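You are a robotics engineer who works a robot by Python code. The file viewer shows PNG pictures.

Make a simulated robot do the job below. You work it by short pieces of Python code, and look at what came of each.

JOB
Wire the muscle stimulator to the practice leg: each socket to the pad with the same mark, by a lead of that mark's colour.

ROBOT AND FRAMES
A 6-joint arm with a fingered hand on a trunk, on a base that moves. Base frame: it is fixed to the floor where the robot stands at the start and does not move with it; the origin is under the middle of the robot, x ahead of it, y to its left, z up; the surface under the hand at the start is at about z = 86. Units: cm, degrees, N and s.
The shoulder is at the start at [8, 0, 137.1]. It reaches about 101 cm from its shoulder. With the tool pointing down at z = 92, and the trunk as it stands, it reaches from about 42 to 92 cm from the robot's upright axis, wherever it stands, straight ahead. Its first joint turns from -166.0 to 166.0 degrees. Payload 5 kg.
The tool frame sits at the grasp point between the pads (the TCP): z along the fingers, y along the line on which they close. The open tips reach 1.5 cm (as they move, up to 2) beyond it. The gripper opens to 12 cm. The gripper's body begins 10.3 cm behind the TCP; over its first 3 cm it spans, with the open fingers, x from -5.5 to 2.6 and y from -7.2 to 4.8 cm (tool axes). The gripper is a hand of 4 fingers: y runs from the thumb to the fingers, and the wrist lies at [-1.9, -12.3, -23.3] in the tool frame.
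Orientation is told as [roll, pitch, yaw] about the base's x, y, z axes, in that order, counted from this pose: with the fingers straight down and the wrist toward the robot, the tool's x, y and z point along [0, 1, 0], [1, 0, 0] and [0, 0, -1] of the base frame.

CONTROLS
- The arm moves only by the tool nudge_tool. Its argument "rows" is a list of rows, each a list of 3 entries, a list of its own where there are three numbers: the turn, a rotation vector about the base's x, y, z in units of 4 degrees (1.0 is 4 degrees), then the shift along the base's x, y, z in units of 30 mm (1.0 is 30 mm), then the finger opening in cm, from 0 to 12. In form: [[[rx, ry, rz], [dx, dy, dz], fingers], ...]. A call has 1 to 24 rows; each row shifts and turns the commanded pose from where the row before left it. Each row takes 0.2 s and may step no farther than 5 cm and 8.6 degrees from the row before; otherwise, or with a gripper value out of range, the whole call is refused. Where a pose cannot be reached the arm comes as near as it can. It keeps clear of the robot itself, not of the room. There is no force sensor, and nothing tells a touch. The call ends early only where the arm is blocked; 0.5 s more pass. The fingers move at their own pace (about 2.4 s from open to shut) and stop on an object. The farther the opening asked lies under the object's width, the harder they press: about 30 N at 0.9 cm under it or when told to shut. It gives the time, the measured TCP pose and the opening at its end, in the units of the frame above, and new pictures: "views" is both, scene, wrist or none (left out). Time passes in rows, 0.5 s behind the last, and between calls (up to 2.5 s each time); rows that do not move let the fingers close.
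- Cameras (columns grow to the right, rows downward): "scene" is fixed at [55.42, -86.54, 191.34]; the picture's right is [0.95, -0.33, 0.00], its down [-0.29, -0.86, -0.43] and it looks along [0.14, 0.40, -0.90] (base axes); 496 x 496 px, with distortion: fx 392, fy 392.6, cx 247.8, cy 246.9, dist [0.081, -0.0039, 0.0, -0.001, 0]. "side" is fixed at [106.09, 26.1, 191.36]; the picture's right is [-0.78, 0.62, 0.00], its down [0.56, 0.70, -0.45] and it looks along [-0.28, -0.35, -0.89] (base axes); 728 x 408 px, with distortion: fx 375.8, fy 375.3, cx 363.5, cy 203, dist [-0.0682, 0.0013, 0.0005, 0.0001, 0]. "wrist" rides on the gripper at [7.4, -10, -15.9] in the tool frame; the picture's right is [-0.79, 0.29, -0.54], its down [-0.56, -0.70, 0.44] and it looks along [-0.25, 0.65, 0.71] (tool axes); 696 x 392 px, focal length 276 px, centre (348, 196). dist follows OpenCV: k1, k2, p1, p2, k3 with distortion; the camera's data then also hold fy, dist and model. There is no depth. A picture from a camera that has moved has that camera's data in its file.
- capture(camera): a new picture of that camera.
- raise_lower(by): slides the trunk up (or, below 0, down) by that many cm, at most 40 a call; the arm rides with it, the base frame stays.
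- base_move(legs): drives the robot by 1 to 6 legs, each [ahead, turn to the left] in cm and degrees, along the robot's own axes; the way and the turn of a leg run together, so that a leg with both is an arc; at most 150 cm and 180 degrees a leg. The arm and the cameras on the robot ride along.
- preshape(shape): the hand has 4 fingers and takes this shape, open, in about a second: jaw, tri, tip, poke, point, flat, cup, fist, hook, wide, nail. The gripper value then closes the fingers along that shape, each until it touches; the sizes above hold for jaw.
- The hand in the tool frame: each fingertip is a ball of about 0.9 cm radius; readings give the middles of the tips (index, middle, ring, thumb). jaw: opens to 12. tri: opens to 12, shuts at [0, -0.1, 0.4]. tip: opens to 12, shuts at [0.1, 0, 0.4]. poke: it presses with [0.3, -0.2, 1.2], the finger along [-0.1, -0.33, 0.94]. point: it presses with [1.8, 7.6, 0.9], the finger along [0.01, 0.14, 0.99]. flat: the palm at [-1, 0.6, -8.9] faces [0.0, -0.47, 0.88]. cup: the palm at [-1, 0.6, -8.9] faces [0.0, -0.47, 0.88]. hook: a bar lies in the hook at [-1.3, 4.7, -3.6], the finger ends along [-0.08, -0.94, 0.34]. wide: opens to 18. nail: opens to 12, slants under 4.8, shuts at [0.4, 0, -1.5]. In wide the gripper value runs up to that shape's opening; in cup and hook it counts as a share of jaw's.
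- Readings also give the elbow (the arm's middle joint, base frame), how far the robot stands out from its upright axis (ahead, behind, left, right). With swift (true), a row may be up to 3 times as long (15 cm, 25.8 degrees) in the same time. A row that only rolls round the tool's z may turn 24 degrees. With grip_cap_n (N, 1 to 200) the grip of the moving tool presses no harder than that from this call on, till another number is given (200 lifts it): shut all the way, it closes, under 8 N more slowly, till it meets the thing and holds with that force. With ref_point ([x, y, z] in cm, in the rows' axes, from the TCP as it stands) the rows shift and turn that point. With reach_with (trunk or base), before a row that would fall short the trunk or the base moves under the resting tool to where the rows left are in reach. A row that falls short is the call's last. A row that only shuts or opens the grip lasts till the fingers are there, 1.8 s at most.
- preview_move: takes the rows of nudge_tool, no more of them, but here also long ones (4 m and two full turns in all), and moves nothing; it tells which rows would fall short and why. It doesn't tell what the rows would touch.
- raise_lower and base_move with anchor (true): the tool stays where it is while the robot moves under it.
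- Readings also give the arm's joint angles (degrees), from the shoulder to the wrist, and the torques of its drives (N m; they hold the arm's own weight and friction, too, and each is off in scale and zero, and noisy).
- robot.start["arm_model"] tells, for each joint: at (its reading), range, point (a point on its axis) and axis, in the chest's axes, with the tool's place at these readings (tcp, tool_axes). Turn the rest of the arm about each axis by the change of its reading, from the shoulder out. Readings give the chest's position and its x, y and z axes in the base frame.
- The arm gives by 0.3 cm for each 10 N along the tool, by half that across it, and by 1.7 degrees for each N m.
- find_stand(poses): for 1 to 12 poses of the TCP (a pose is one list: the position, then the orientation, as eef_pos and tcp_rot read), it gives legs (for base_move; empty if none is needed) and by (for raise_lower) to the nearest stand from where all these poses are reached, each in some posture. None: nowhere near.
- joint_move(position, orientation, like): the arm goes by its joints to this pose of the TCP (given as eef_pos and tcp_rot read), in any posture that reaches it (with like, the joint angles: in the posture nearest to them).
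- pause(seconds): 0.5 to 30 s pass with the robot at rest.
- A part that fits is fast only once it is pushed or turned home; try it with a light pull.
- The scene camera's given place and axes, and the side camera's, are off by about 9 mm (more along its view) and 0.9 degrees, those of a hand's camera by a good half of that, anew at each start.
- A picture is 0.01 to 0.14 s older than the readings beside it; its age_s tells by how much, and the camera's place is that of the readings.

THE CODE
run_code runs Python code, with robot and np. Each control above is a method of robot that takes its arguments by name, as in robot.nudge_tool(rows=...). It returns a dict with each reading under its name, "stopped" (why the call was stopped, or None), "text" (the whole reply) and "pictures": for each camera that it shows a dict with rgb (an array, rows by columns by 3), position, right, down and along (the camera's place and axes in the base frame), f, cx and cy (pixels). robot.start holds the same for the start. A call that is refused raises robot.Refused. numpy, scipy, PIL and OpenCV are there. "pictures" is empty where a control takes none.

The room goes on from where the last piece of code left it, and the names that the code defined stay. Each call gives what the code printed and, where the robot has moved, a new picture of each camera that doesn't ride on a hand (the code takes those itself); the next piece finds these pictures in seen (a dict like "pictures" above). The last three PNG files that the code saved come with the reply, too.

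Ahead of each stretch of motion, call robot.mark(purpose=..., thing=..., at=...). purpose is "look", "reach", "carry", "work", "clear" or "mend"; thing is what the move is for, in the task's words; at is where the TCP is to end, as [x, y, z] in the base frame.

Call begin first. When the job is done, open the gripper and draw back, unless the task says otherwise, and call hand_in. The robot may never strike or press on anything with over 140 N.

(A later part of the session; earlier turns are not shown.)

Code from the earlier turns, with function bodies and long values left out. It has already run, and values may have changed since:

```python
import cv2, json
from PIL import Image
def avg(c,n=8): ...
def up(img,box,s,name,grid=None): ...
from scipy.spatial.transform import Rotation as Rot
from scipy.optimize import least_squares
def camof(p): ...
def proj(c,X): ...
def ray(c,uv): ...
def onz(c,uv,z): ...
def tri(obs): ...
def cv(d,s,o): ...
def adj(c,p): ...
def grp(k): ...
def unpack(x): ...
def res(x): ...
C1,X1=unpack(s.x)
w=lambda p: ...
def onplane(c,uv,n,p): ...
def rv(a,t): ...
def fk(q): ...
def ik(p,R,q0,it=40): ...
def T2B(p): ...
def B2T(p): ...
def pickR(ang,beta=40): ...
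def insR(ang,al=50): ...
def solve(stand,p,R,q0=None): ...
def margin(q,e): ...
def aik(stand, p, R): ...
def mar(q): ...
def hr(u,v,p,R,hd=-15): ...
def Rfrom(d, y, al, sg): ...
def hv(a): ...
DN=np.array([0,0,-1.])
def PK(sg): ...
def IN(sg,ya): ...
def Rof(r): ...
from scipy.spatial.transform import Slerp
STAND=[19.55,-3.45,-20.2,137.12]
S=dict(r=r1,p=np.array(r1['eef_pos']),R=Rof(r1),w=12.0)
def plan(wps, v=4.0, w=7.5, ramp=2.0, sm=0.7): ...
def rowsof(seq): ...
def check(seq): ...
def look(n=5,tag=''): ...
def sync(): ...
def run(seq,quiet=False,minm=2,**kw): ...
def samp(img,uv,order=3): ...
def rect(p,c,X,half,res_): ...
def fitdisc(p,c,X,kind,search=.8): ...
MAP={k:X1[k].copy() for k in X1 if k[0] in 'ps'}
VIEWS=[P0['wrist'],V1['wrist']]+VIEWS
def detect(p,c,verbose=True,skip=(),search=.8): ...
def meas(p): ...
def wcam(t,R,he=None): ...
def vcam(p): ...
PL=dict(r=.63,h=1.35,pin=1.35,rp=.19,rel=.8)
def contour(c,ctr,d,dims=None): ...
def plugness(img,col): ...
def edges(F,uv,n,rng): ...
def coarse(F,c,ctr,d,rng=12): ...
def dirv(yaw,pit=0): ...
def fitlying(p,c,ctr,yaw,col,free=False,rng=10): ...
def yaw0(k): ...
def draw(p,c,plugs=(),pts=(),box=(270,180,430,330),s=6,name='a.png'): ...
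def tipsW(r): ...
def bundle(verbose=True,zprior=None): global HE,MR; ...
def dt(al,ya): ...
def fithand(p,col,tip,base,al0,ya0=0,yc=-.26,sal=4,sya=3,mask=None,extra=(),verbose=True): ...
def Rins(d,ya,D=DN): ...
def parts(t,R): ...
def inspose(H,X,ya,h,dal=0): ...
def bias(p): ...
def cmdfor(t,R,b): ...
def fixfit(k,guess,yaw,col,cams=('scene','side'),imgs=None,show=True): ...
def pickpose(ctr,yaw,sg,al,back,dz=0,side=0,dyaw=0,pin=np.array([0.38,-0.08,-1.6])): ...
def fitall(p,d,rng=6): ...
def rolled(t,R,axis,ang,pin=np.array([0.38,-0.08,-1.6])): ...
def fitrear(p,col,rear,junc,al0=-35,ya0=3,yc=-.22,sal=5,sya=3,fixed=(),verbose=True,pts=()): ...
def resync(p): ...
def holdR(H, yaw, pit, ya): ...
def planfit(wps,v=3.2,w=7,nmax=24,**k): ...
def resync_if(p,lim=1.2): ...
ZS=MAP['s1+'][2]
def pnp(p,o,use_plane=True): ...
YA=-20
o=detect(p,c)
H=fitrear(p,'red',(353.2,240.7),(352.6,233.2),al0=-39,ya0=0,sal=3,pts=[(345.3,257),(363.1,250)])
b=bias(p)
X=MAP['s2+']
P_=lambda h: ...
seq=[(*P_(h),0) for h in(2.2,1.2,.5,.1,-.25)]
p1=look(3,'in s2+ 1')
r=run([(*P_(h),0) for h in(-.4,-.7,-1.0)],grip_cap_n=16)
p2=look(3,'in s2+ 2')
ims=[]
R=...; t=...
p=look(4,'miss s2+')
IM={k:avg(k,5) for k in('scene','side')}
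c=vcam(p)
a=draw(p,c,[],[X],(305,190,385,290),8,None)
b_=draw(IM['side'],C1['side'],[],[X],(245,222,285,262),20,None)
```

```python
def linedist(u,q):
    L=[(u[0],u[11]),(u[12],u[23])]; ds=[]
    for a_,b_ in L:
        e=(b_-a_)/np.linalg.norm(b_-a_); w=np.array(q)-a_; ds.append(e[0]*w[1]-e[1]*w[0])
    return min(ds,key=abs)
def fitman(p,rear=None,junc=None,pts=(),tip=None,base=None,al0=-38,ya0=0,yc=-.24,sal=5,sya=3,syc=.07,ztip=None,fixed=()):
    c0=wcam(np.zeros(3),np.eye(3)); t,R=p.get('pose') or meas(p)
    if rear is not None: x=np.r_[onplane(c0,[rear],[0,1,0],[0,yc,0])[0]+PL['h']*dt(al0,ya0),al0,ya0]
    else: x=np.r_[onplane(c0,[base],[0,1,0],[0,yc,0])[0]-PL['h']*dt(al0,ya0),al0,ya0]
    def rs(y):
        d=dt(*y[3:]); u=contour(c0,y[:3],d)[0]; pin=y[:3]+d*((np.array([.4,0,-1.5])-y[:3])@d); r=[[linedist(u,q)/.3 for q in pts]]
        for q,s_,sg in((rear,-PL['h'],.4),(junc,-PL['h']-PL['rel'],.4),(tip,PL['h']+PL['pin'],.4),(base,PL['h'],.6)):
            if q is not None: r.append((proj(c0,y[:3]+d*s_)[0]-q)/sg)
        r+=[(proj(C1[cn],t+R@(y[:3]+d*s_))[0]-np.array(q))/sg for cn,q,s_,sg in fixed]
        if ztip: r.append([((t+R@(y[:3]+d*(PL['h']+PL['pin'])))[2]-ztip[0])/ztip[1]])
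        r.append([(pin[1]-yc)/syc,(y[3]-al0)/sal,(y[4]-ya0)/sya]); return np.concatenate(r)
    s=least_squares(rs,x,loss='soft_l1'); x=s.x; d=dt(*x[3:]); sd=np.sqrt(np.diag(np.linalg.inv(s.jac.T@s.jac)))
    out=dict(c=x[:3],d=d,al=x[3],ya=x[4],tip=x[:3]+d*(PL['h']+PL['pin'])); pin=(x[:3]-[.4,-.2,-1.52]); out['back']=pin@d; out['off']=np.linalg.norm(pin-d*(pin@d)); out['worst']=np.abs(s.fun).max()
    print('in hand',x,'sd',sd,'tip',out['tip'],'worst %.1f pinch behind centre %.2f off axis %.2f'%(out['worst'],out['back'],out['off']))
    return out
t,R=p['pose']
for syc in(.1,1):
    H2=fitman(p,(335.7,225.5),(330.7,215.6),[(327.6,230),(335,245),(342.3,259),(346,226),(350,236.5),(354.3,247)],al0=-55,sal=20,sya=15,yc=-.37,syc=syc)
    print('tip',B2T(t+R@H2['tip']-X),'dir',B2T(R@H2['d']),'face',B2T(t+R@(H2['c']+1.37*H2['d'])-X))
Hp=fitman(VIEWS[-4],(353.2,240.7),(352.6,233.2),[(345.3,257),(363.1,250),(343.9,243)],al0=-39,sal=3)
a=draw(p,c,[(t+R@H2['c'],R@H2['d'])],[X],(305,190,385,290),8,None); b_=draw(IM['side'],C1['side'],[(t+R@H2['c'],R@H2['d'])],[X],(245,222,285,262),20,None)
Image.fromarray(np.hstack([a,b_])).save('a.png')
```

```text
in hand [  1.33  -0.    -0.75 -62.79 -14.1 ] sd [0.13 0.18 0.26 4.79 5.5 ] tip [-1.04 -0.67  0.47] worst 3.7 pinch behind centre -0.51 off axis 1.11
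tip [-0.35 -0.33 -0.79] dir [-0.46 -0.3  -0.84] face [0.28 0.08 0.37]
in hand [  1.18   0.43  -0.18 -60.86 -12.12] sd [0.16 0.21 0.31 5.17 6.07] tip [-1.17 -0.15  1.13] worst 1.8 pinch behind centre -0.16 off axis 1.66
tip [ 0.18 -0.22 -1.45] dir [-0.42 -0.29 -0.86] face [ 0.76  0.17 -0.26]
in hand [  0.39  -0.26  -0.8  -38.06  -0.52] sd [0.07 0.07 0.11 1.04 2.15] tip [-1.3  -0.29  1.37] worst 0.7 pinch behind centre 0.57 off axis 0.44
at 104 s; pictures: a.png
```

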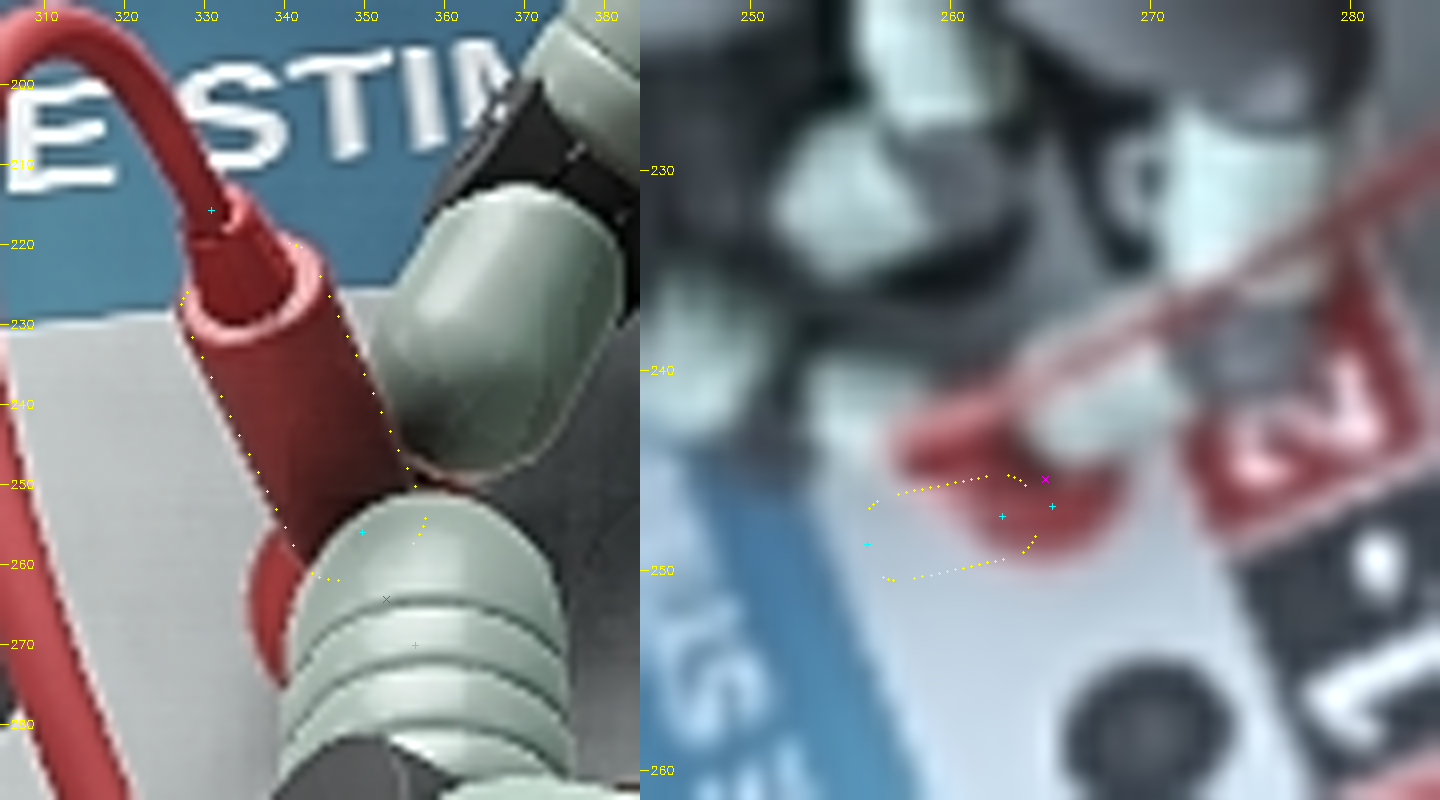

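```python
pts_=[(327.3,230),(334.7,245),(342.0,259),(346.2,226),(350.3,236.5),(354.6,247)]
for kw in(dict(ztip=(X[2]-.05,.1)),dict(fixed=[('side',(258.3,244.2),-2.15,.6)])):
    H2=fitman(p,(335.7,225.5),(330.7,215.6),pts_,al0=-55,sal=20,sya=15,yc=-.37,syc=.15,**kw)
    print('tip',B2T(t+R@H2['tip']-X),'dir',B2T(R@H2['d']),'face',B2T(t+R@(H2['c']+1.37*H2['d'])-X),'side',proj(C1['side'],t+np.array([H2['c']+H2['d']*s_ for s_ in(-2.15,-1.37,0,1.37)])@R.T).round(1).tolist())
t1,R1_=p1['pose']; print('where the true tip went',B2T(t1+R1_@Hp['tip']-X))
H1=fitman(p1,(343.6,231.8),(340.5,222.8),[(335.3,235),(339.3,247),(343.2,259),(353.6,232),(355.7,240),(357.5,247)],al0=-48,sal=20,sya=15,yc=-.32,syc=.1)
print('tip',B2T(t1+R1_@H1['tip']-X),'dir',B2T(R1_@H1['d']))
```

```text
in hand [  1.51  -0.25  -1.15 -60.44 -11.19] sd [0.12 0.11 0.18 3.97 4.75] tip [-0.84 -0.79  0.18] worst 3.8 pinch behind centre -0.75 off axis 0.90
tip [-0.43 -0.31 -0.43] dir [-0.4  -0.29 -0.87] face [0.13 0.09 0.77] side [[257.2, 246.2], [258.7, 245.9], [261.3, 245.4], [263.8, 244.9]]
in hand [  1.63  -0.2   -1.18 -55.12  -5.02] sd [0.13 0.13 0.21 3.5  4.26] tip [-0.62 -0.44  0.39] worst 2.7 pinch behind centre -0.81 off axis 0.98
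tip [-0.01 -0.14 -0.5 ] dir [-0.28 -0.24 -0.93] face [0.38 0.19 0.78] side [[257.6, 245.5], [258.9, 245.5], [261.0, 245.6], [263.0, 245.6]]
where the true tip went [ 0.02 -0.11 -1.2 ]
in hand [  0.96  -0.16  -0.88 -49.97  -6.49] sd [0.13 0.15 0.23 2.5  3.86] tip [-1.13 -0.47  0.88] worst 1.6 pinch behind centre -0.02 off axis 0.85
tip [-0.15 -0.21 -0.69] dir [-0.28 -0.16 -0.95]
at 104 s; pictures: none, as the robot has not moved
```

```python
robot.mark(purpose='mend',thing='leaning red plug in socket 2+',at=(S['p']+[0,0,1]).tolist())
p0=S['p'].copy(); R0=S['R']; hdir=hv(YA+90)
r=run([(p0+[0,0,.35],R0,1.7),(p0+[0,0,.75]+.35*hdir,R0,1.7),(p0+[0,0,1.1]+.7*hdir,R0,1.7)],grip_cap_n=12); print(r['joint torques'],tipsW(r))
p=look(4,'open s2+'); IM={k:avg(k,5) for k in('scene','side')}
pnp(p,{k:v for k,v in detect(p,vcam(p),False).items() if k!='s2+'}); c=vcam(p)
a=draw(p,c,[(X+[0,0,1.37+.9],DN)],[X],(305,190,385,290),8,None); b_=draw(IM['side'],C1['side'],[(X+[0,0,1.37+.9],DN)],[X],(245,222,285,262),20,None)
Image.fromarray(np.hstack([a,b_])).save('a.png')
```

```text
t 105.1 tab [106.64   9.08  92.66] err [-0.06  0.07 -0.09] [ 0.06  0.11 -0.1 ] w 2.13 tips [0.4, 1.76, -1.55] [0.28, -2.27, -1.58] trunk 137.12
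[0.09, 20.61, 1.2, 11.16, 0.81, 1.02, -0.11] [[108.24   7.88  93.95]
 [104.43   9.14  94.34]]
pnp ['s1+', 's1-'] [ 0.   -0.    0.01] res 1.0
at 106 s; pictures: scene, side, a.png
```

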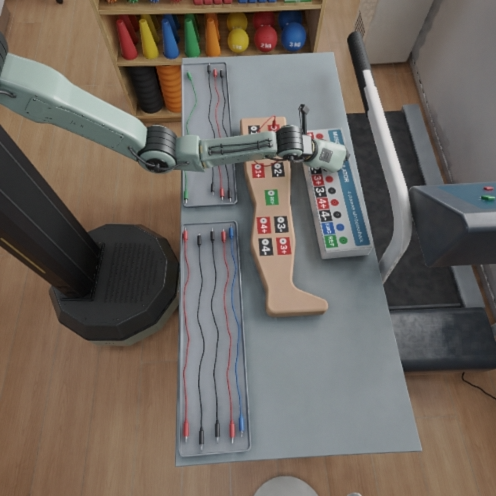

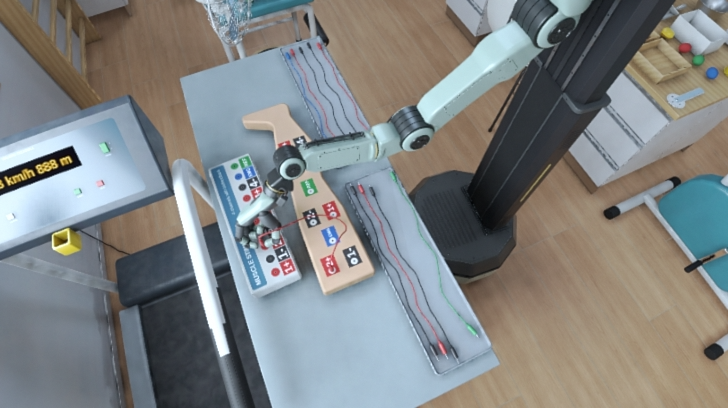

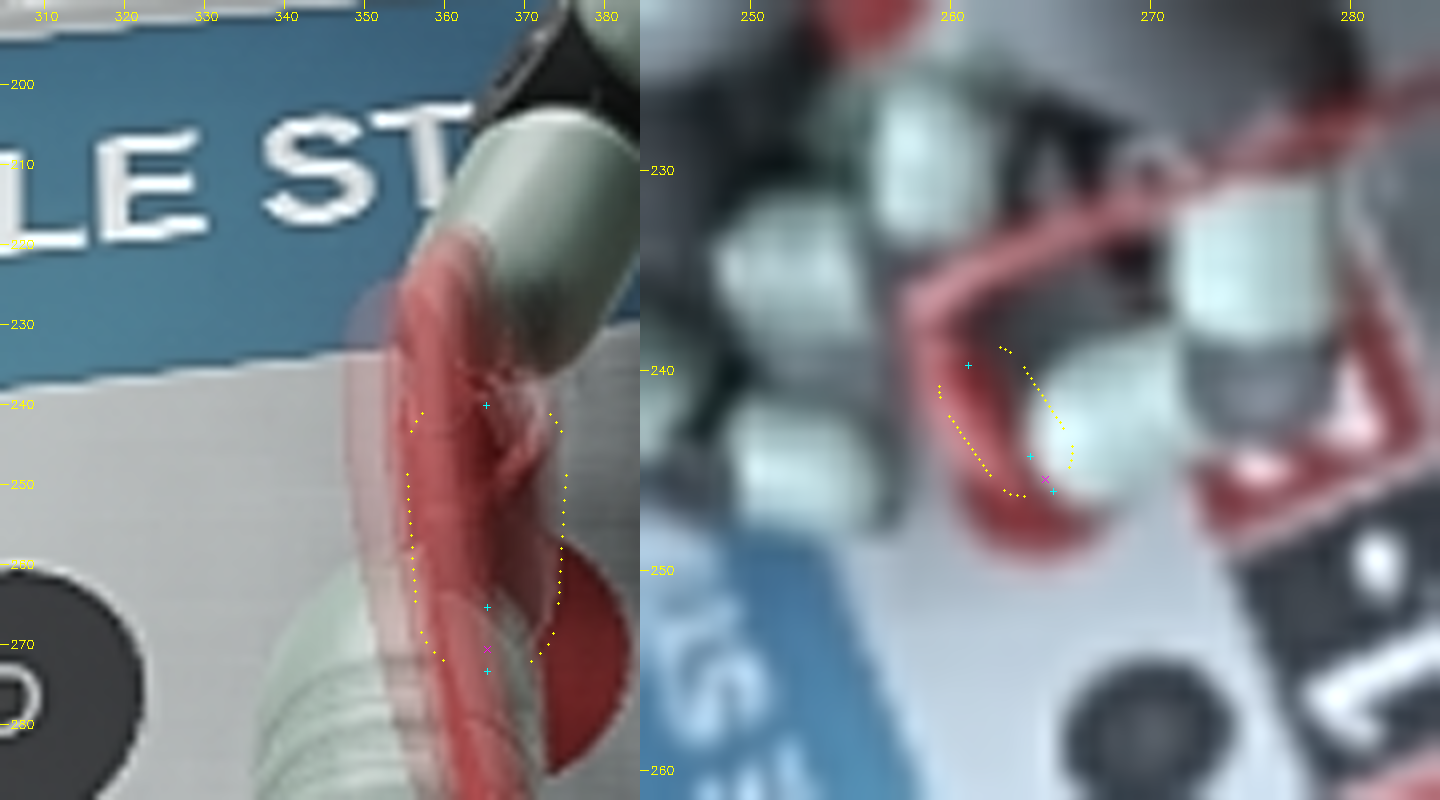

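```python
PINCH=np.array([.38,-.2,-1.55])
b=bias(p); Rn=Rins(dt(-36,0),YA)
def standpose(X,R,h,b): return cmdfor(X+[0,0,h]-R@PINCH,R,b)
t,R=standpose(X,Rn,2.8,b); print(B2T(t-S['p']))
robot.mark(purpose='work',thing='press red plug home in socket 2+',at=(t-[0,0,.9]).tolist())
r=run([((t+S['p'])/2,R,1.9),(t,R,1.9),(t,R,0)],grip_cap_n=22); print(r['joint torques'])
q0=look(2,'grip')
r=run([(t-[0,0,z],R,0) for z in(.35,.75,1.15,1.5,1.7)]); print(r['joint torques'])
q1=look(2,'pushed')
def homeimg(ps,X,box=(330,210,390,280),s=8):
    ims=[]
    for x in ps:
        o={k:v for k,v in detect(x,vcam(x),False).items() if np.linalg.norm(MAP[k]-X)>1 and k not in DONE}
        if o: pnp(x,o)
        ims.append(draw(x,vcam(x),[(X+[0,0,PL['h']],DN)],[X+[0,0,2.74]],box,s,None))
    Image.fromarray(np.hstack(ims)).save('a.png')
DONE={'p2+'}
homeimg([q0,q1],X)
```

```text
[-0.43 -0.28  0.57]
t 108.1 tab [106.26   8.69  93.37] err [-0.01 -0.04  0.05] [ 0.15 -0.1   0.07] w 0.13 tips [0.85, 0.44, -1.75] [0.49, -0.84, -1.86] trunk 137.13
[0.53, 19.03, 1.21, 11.76, 0.54, 1.1, -0.12]
t 109.6 tab [106.4    8.69  92.45] err [ 0.12 -0.04  0.83] [ 0.14 -0.73  0.07] w 0.0 tips [0.56, 0.33, -1.53] [0.15, -0.75, -1.72] trunk 137.21
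[2.03, 11.63, 1.04, 4.01, -2.18, -0.63, -0.51]
pnp ['s1+', 's1-'] [-0.01  0.01  0.  ] res 0.9
pnp ['s1+', 's1-'] [-0.02  0.08  0.02] res 1.0
at 110 s; pictures: scene, side, a.png
```

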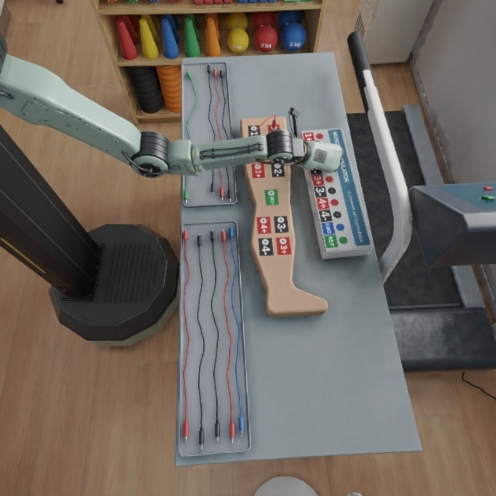

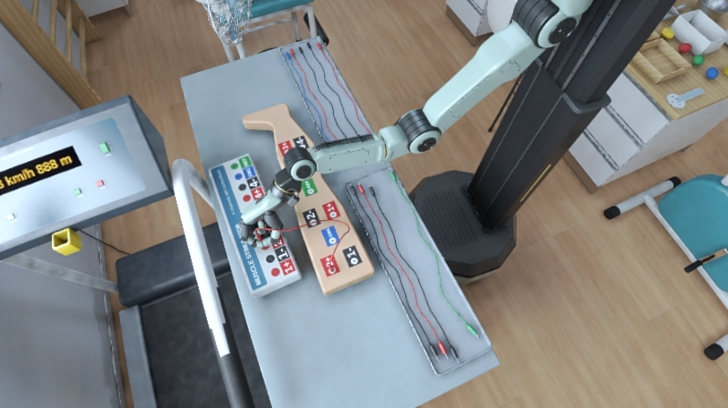

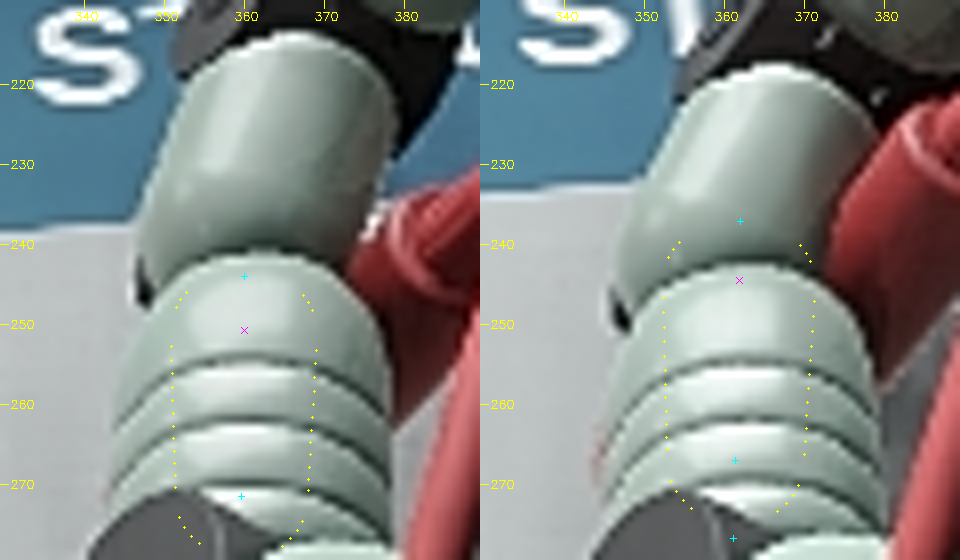

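```python
p=look(4,'wedged'); IM={k:avg(k,5) for k in('scene','side')}
pnp(p,{k:v for k,v in detect(p,vcam(p),False).items() if k!='s2+'}); c=vcam(p)
a=draw(p,c,[],[X],(330,195,420,295),8,None); b_=draw(IM['side'],C1['side'],[],[X],(245,218,285,258),20,None)
Image.fromarray(np.hstack([a,b_])).save('a.png'); print(S['r']['fingertips'])
```

```text
pnp ['s1+', 's1-'] [-0.02  0.08  0.02] res 1.0
[[0.56, 0.33, -1.53], [-1.08, -0.19, -7.08], [-3.25, -0.46, -7.81], [0.15, -0.75, -1.72]]
at 110 s; pictures: a.png
```

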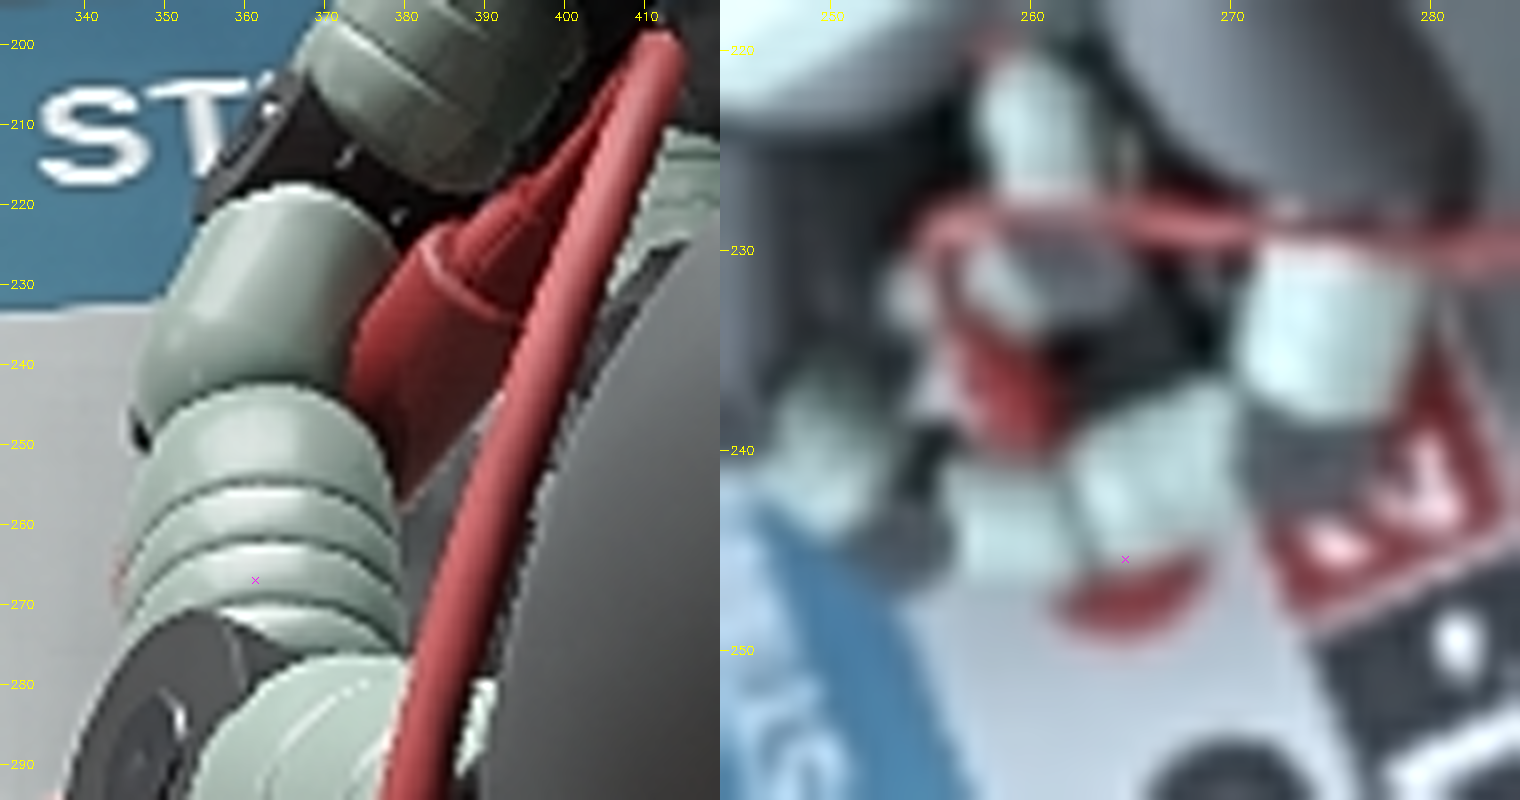

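```python
robot.mark(purpose='mend',thing='leaning red plug in socket 2+',at=(S['p']+[0,0,1.6]).tolist())
p0=S['p'].copy(); R0=S['R']
PINCH=np.array([.70,-.2,-1.31])
b=(np.array(T2B([-.02,0,0.0])),np.eye(3)); t,R=standpose(X,R0,2.7,b); print(B2T(t-p0))
r=run([(p0+[0,0,.5],R0,0),(p0+[0,0,1.0],R0,1.9),(p0+[0,0,1.2]+(t-p0)*[.5,.5,0],R0,1.9),(t,R0,1.9)],grip_cap_n=12); print(r['joint torques'],tipsW(r))
_=look(2); p=look(3,'open2 s2+'); IM={k:avg(k,5) for k in('scene','side')}
pnp(p,{k:v for k,v in detect(p,vcam(p),False).items() if k!='s2+'}); c=vcam(p)
a=draw(p,c,[(X+[0,0,1.37+.9],DN)],[X],(315,195,395,295),8,None); b_=draw(IM['side'],C1['side'],[(X+[0,0,1.37+.9],DN)],[X],(245,222,285,262),20,None)
Image.fromarray(np.hstack([a,b_])).save('a.png')
```

```text
[-0.19 -0.32  1.5 ]
t 110.9 tab [105.94   8.34  93.06] err [-0.14 -0.07 -0.06] [ 0.06 -0.06  0.07] w 2.06 tips [0.44, 1.91, -1.36] [0.29, -2.03, -1.73] trunk 137.16
[0.01, 19.74, 1.11, 11.34, 0.69, 1.06, -0.08] [[107.58   7.28  94.42]
 [103.76   8.3   94.63]]
pnp ['s1+', 's1-'] [0.03 0.   0.02] res 1.1
at 111 s; pictures: scene, side, a.png
```

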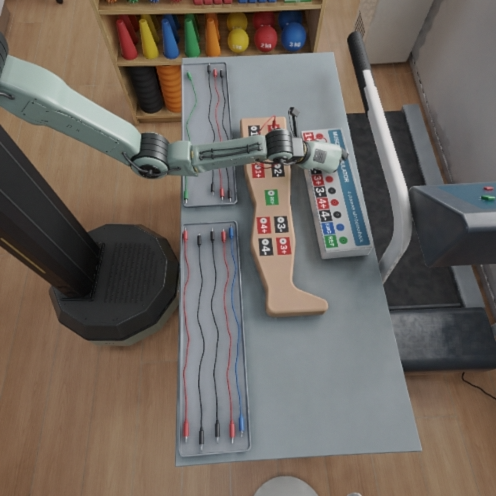

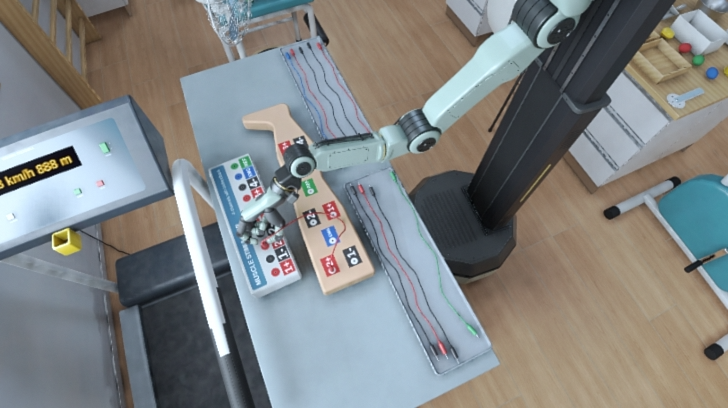

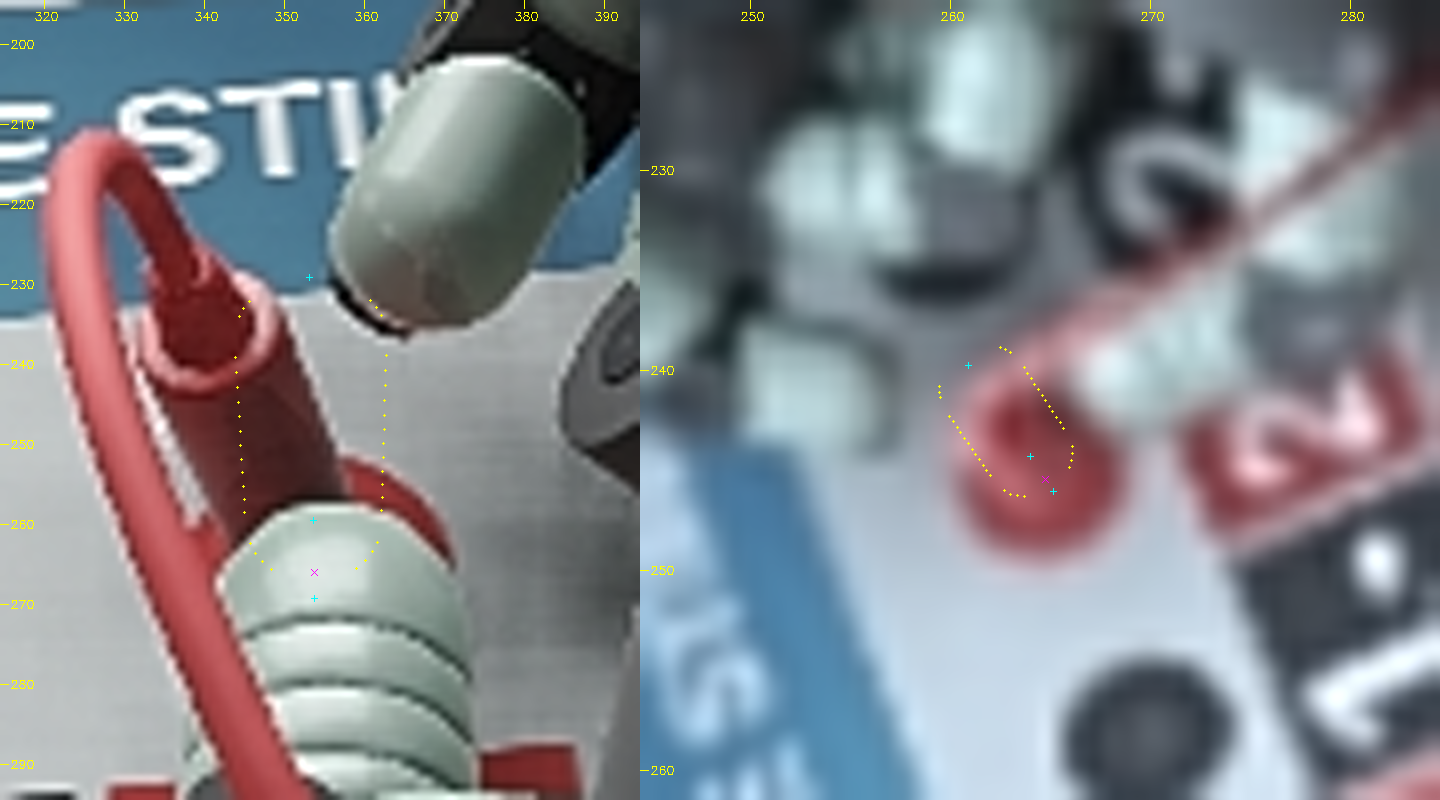

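```python
def fitstand(p,X,rear,junc,pts):
    c=vcam(p)
    def un(x): d=np.array([x[0],x[1],-1.]); d/=np.linalg.norm(d); return X-d*(x[2]+PL['h']),d
    def rs(x):
        ctr,d=un(x); u=contour(c,ctr,d)[0]
        return np.r_[[linedist(u,q)/.4 for q in pts],(proj(c,ctr-d*PL['h'])[0]-rear)/.3,(proj(c,ctr-d*(PL['h']+PL['rel']))[0]-junc)/.3,(x[2]-.8)/.3]
    s=least_squares(rs,[0,0,.9],loss='soft_l1'); ctr,d=un(s.x); print('dir',B2T(d),'gap',s.x[2].round(2),np.sqrt(np.diag(np.linalg.inv(s.jac.T@s.jac))),'worst',np.abs(s.fun).max().round(1)); return ctr,d,s.x[2]
ctr,d,gap=fitstand(p,X,(340.7,236.0),(336.6,227.5),[(332.5,241),(337.5,251),(342.5,261),(350,236),(354,245.5),(357.5,254)])
print(proj(C1['side'],np.array([ctr-d*2.15,ctr-d*1.37,ctr])))
_=draw(p,c,[(ctr,d)],[X],(315,205,385,285),8)
```

```text
dir [-0.18 -0.26 -0.95] gap 0.4 [0.07 0.01 0.2 ] worst 1.3
[[260.15 244.93]
 [261.1  245.04]
 [262.73 245.23]]
at 111 s; pictures: a.png
```

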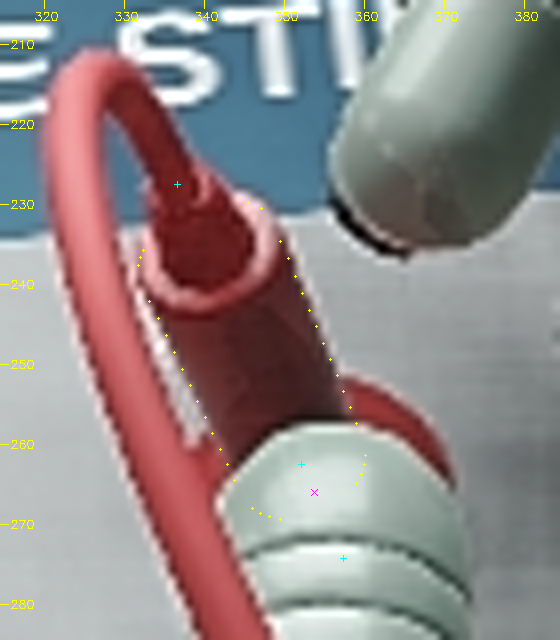

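```python
d=T2B([-.04,-.245,-1]); d/=np.linalg.norm(d); b=bias(p)
R=Rins(dt(-38,0),YA,d); t=X-d*2.65-R@PINCH; t,R=cmdfor(t,R,b); print(B2T(t-S['p']),parts(t,R))
seq=plan([(t,R,1.9)],v=.6,w=5,ramp=1)+[(t,R,1.9),(t,R,0)]
r=run(seq,grip_cap_n=8); print(r['joint torques'],tipsW(r))
q0=look(3,'grip3'); pnp(q0,{k:v for k,v in detect(q0,vcam(q0),False).items() if k!='s2+'})
_=draw(q0,vcam(q0),[(X-d*(.85+1.37),d)],[X],(325,210,385,280),9)
```

```text
[ 0.19  0.42 -0.07] {'cam': [95.2, 12.9, 111.3], 'wrist': [90.1, 2.5, 112.9], 'flange': [95.1, 3.2, 108.1], 'idxMCP': [108.2, 5.9, 101.5], 'thumbMCP': [100.3, 8.2, 101.5], 'thumbDIP': [102.0, 9.8, 95.0], 'idxPIP': [110.1, 6.5, 97.2]}
t 113.8 tab [106.22   8.73  93.06] err [-0.05 -0.1   0.01] [ 0.07 -0.06 -0.43] w 0.04 tips [0.59, 0.79, -1.31] [0.25, -1.53, -1.63] trunk 137.16
[-0.14, 19.4, 1.02, 11.36, 0.34, 0.99, -0.06] [[106.9    8.48  94.53]
 [104.57   8.86  94.58]]
pnp ['s1+', 's1-'] [-0.03  0.05 -0.  ] res 1.2
at 114 s; pictures: scene, side, a.png
```

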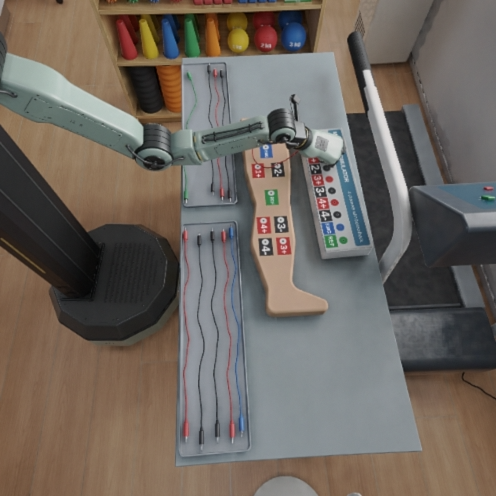

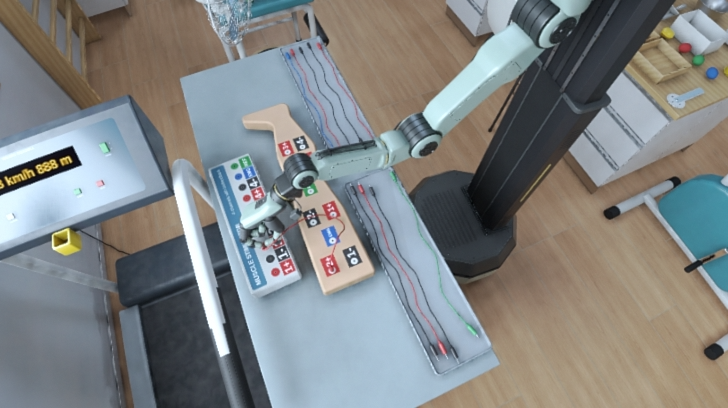

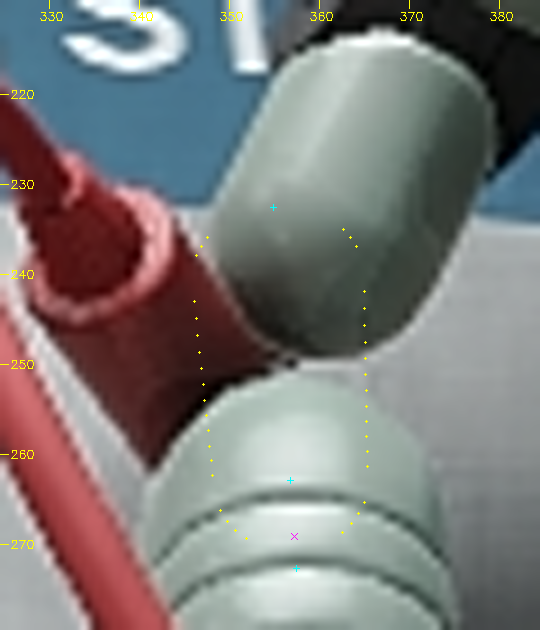

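```python
p0=S['p'].copy(); R0=S['R']; gdir=R0@np.array([.79,0,.62])
r=run([(p0,R0,1.6),(p0+.2*gdir,R0,1.6),(p0+.35*gdir,R0,1.6)],grip_cap_n=10); print(tipsW(r))
_=look(2); p=look(3,'open3'); IM={k:avg(k,5) for k in('scene','side')}
pnp(p,{k:v for k,v in detect(p,vcam(p),False).items() if k!='s2+'}); c=vcam(p); t,R=p['pose']
a=draw(p,c,[(X-d*(.85+1.37),d)],[X]+[t+R@S['r']['fingertips'][i] for i in(0,3)],(325,205,390,285),10,None); b_=draw(IM['side'],C1['side'],[(X-d*(.85+1.37),d)],[X],(245,222,285,262),20,None)
Image.fromarray(np.hstack([a,b_])).save('a.png')
```

```text
t 115.3 tab [106.35   9.27  92.89] err [-0.03  0.12 -0.07] [ 0.07 -0.06 -0.43] w 1.67 tips [0.39, 1.79, -1.38] [0.26, -1.78, -1.74] trunk 137.16
[[107.91   8.49  94.38]
 [104.45   9.45  94.5 ]]
pnp ['s1+', 's1-'] [ 0.01 -0.06  0.01] res 1.2
at 115 s; pictures: scene, side, a.png
```

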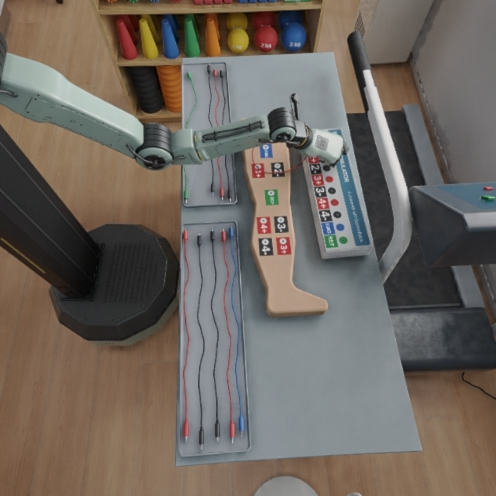

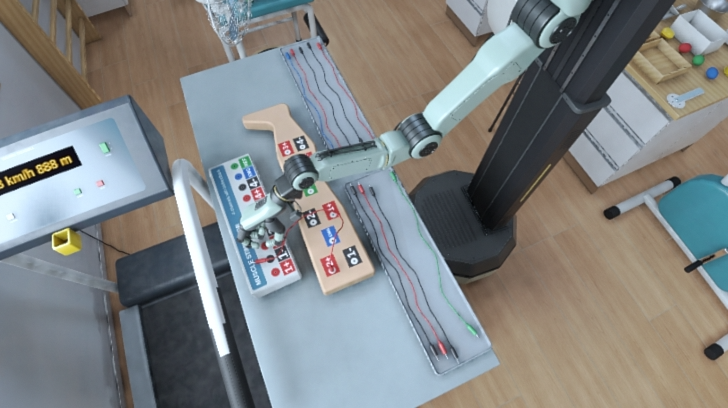

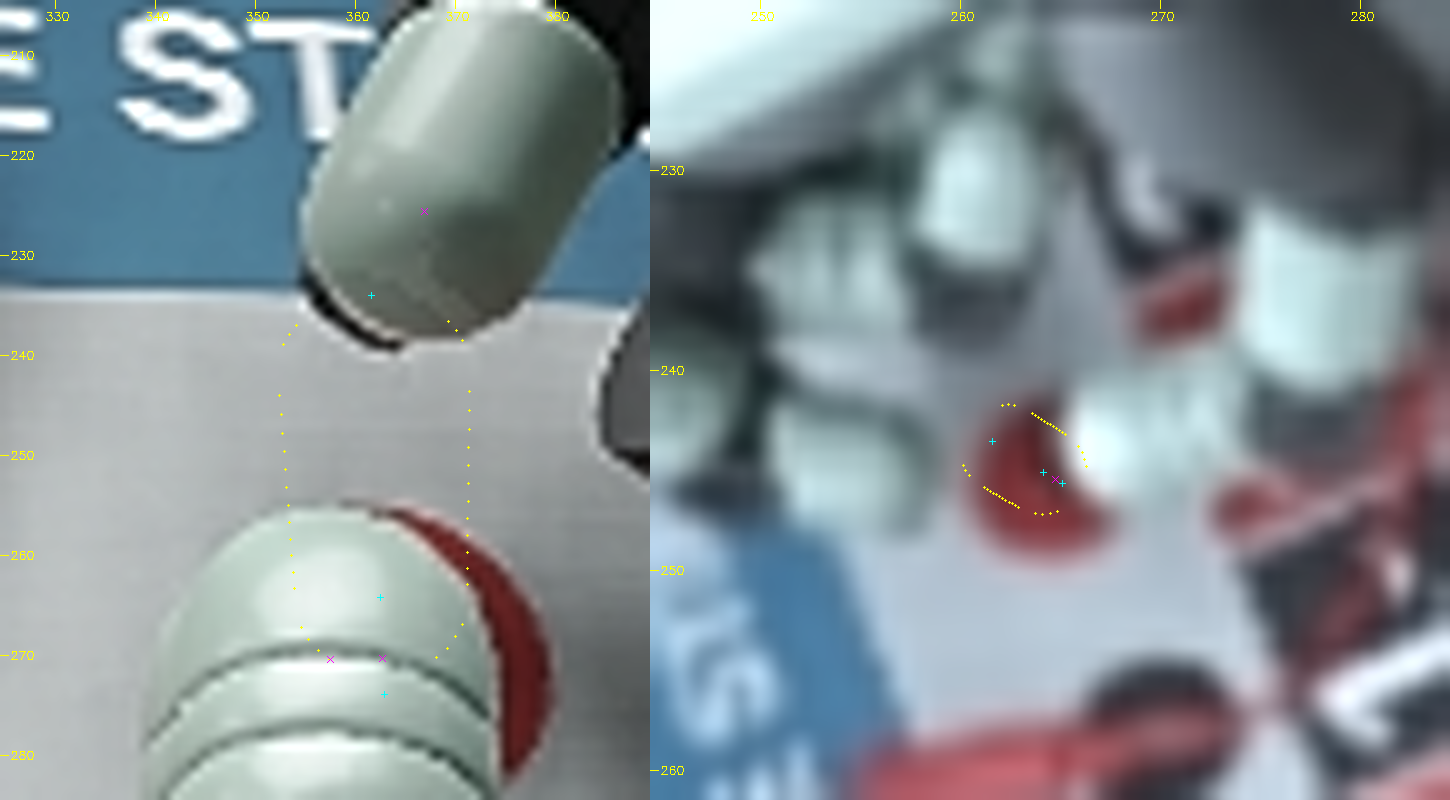

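```python
g=onz(C1['side'],[(258.5,261)],ZS+.59)[0]
cS,yS=fixfit('drop',g,0,'red',cams=('side',),imgs=IM)
f=fitlying(p,c,cS,yS,'red',False,8); print(B2T(f['c']),f['yaw'],f['n'],f['rms'])
a=draw(p,c,[(f['c'],dirv(f['yaw']))],[],(240,190,400,392),4,None); b_=up(IM['side']['rgb'],(235,185,370,320),6,None,10)[:808]
Image.fromarray(np.hstack([a,b_])).save('a.png')
cD,yD=f['c'],f['yaw']
for dy in(0,-5):
    t,R=pickpose(cD,yD,-1,35,.45,.15,dyaw=dy); print(dy,aik(STAND,t,R),parts(t,R))
```

```text
drop side [108.28  12.21] -13.2 0.88
[108.24  12.25  92.48] -12.101550670346247 38 0.12435908131997256
0 [  -7.83   36.41   60.65   37.03  -43.65 -109.38] {'cam': [89.0, 5.2, 95.4], 'wrist': [89.2, 3.8, 107.0], 'flange': [94.5, 7.1, 103.7], 'idxMCP': [102.3, 16.9, 95.7], 'thumbMCP': [100.4, 8.9, 96.2], 'thumbDIP': [106.4, 8.3, 93.0], 'idxPIP': [106.6, 17.4, 93.7]}
-5 [  -9.42   35.37   62.52   29.64  -40.75 -100.58] {'cam': [88.5, 6.9, 95.4], 'wrist': [88.5, 5.5, 107.0], 'flange': [94.1, 8.3, 103.7], 'idxMCP': [102.7, 17.3, 95.7], 'thumbMCP': [100.1, 9.6, 96.2], 'thumbDIP': [106.1, 8.5, 93.0], 'idxPIP': [107.1, 17.5, 93.7]}
at 115 s; pictures: a.png
```

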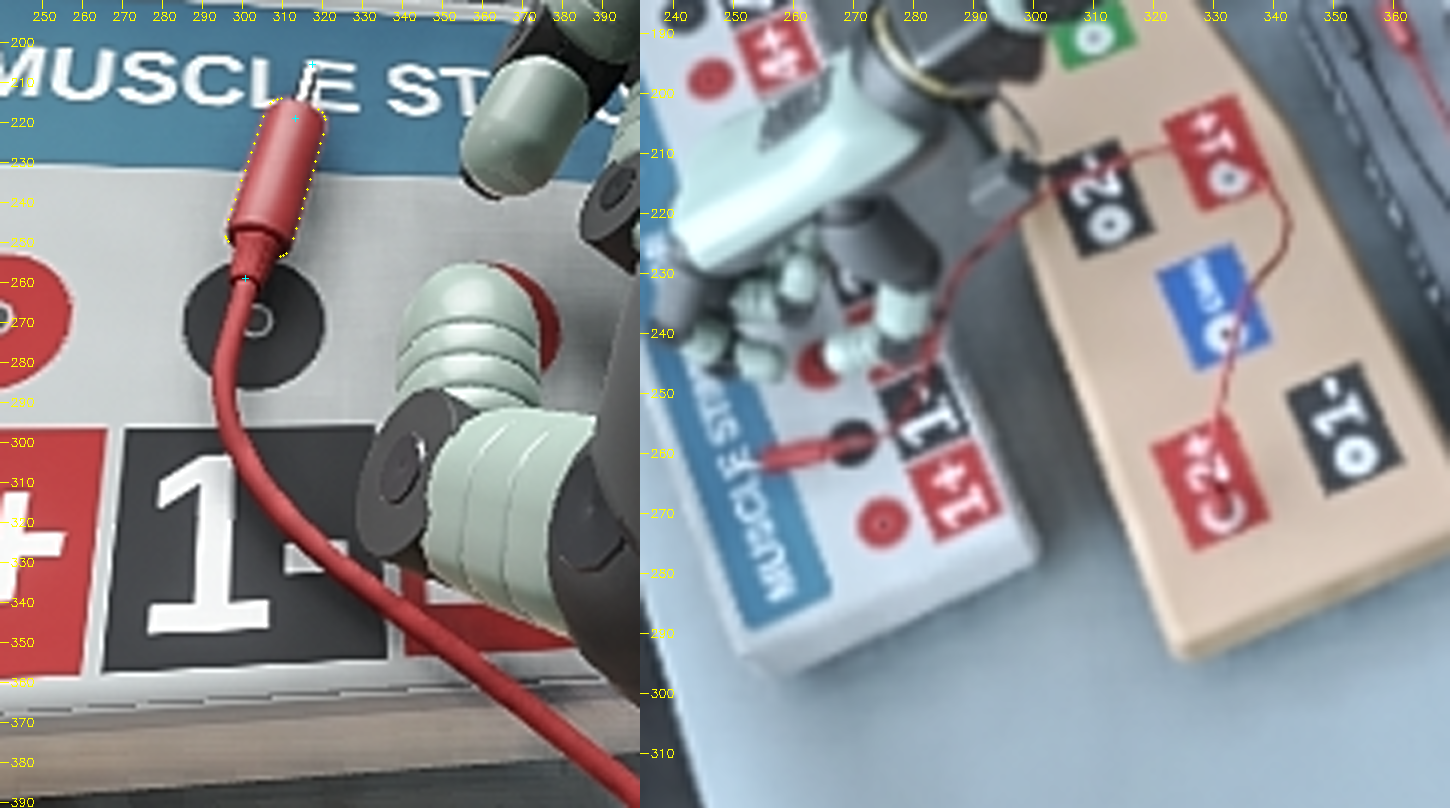

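```python
keep={'hov drop','hov drop2','hov s2+ c','open3','dropped','hov p2+'}
for v in VIEWS[6:]:
    if v.get('obs') and v.get('tag') not in keep and any(k[0] in 'ps' for k in v['obs']): v['obs']={}
s=bundle(); ZS=MAP['s1+'][2]
f=fitlying(p,vcam(p),np.r_[cD[:2],ZS+.59],yD,'red',False,3); cD,yD=f['c'],f['yaw']; print(B2T(cD),yD)
t,R=pickpose(cD,yD,-1,35,.4,.17); t,R=rolled(t,R,hv(yD+180),-2)
robot.mark(purpose='mend',thing='fallen red plug',at=t.tolist())
hov=t-R[:,2]*1.5+[0,0,2.2]
Rm=Rfrom(hv(-60),hv(30),75,-1)
seq=planfit([(S['p']+[0,0,3],Slerp([0,1],Rot.from_matrix([S['R'],Rm]))(.2).as_matrix(),2.0),(T2B([107,11,99]),Rm,2.0),(hov,R,2.0)],v=3,w=7.5); print(check(seq)); print([parts(a,b)['cam'] for a,b,w in seq][::3])
r=run(seq,grip_cap_n=8)
p=look(tag='hov drop3'); o=detect(p,vcam(p)); pnp(p,{k:v for k,v in o.items() if k!='s1-'}); c=vcam(p)
f=fitlying(p,c,cD,yD,'red',False,5); print(B2T(f['c']),f['yaw'],f['n'],f['rms'],B2T(bias(p)[0]))
_=draw(p,c,[(cD,dirv(yD))],[MAP['s1+']],(250,170,400,310),5)
```

```text
HE [-0.19  0.05 -0.27 -0.28 -0.02  0.71] sd [0.06 0.06 0.05 0.04 0.04 0.05] z [91.11 91.89 87.31] [0.04 0.04 0.07] xy sd [0.06 0.04] rms 0.45 pose dev [0.06 0.05 0.02 0.03 0.01 0.03]
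[108.25  12.24  92.48] -12.007914422630273
(19, 'margin', np.float64(45.1), 'min|q6|', 48, 'maxstep', 11)
[[95.2, 13.3, 111.6], [94.1, 14.5, 113.5], [92.7, 15.6, 113.4], [90.8, 15.4, 112.3], [87.9, 12.4, 106.7], [87.2, 8.1, 101.0], [87.9, 5.3, 98.1]]
t 119.5 tab [108.02  12.35  95.05] err [-0.14  0.02 -0.06] [-0.02 -0.1  -0.1 ] w 2.01 tips [0.41, 1.83, -1.36] [0.32, -1.95, -1.71] trunk 137.17
   s1+ [322.15 176.52] [-0.01  0.  ] r 1.19 n 48 rms 0.014 con 127
   s1- [302.96 230.74] [-0.02  0.  ] r 1.20 n 46 rms 0.026 con 92
   s2+ [278.98 298.4 ] [ 0.   -0.04] r 1.20 n 48 rms 0.006 con 130
pnp ['s1+', 's2+'] [ 0.05  0.03 -0.02] res 0.5
[108.4   12.27  92.48] -10.047780349139334 28 0.09553922772084565 [-0.07  0.06 -0.01]
at 120 s; pictures: scene, side, a.png
```

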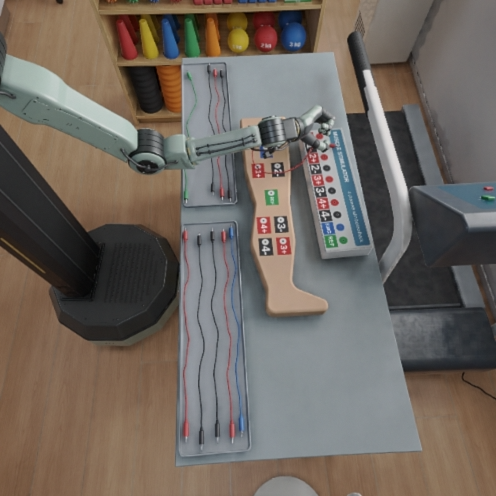

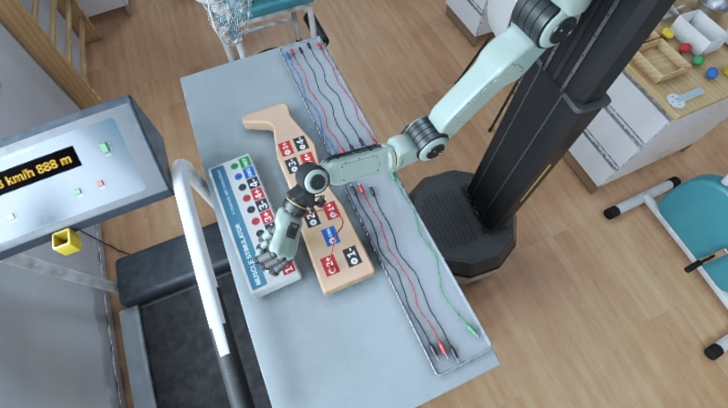

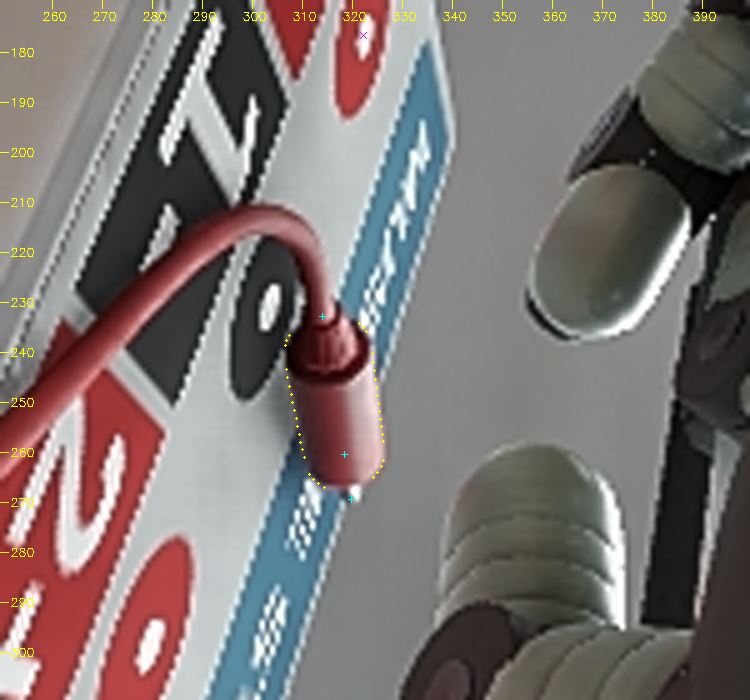

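```python
import inspect
names=[k for k,v in globals().items() if inspect.isfunction(v)]
p2=look(6,'resume'); p2['pose']=p.get('pose')
im=draw(p2,vcam(p2),[(cD,dirv(yD))],[MAP['s2+']],(250,130,470,330),4,'a.png')
sc=avg('scene',4); sd=avg('side',4)
Image.fromarray(np.hstack([cv2.resize(sc['rgb'],(816,816),interpolation=cv2.INTER_CUBIC),cv2.resize(sd['rgb'],(1456,816),interpolation=cv2.INTER_CUBIC)])).save('b.png')
Image.fromarray(cv2.resize(p2['rgb'],(1392,784),interpolation=cv2.INTER_CUBIC)).save('c.png')
print(B2T(cD),yD,bias(p2))
```

```text
[108.25  12.24  92.48] -12.007914422630273 (array([-0.05,  0.07, -0.01]), array([[ 1.,  0., -0.],
       [-0.,  1.,  0.],
       [ 0., -0.,  1.]]))
at 120 s; pictures: a.png, c.png
```

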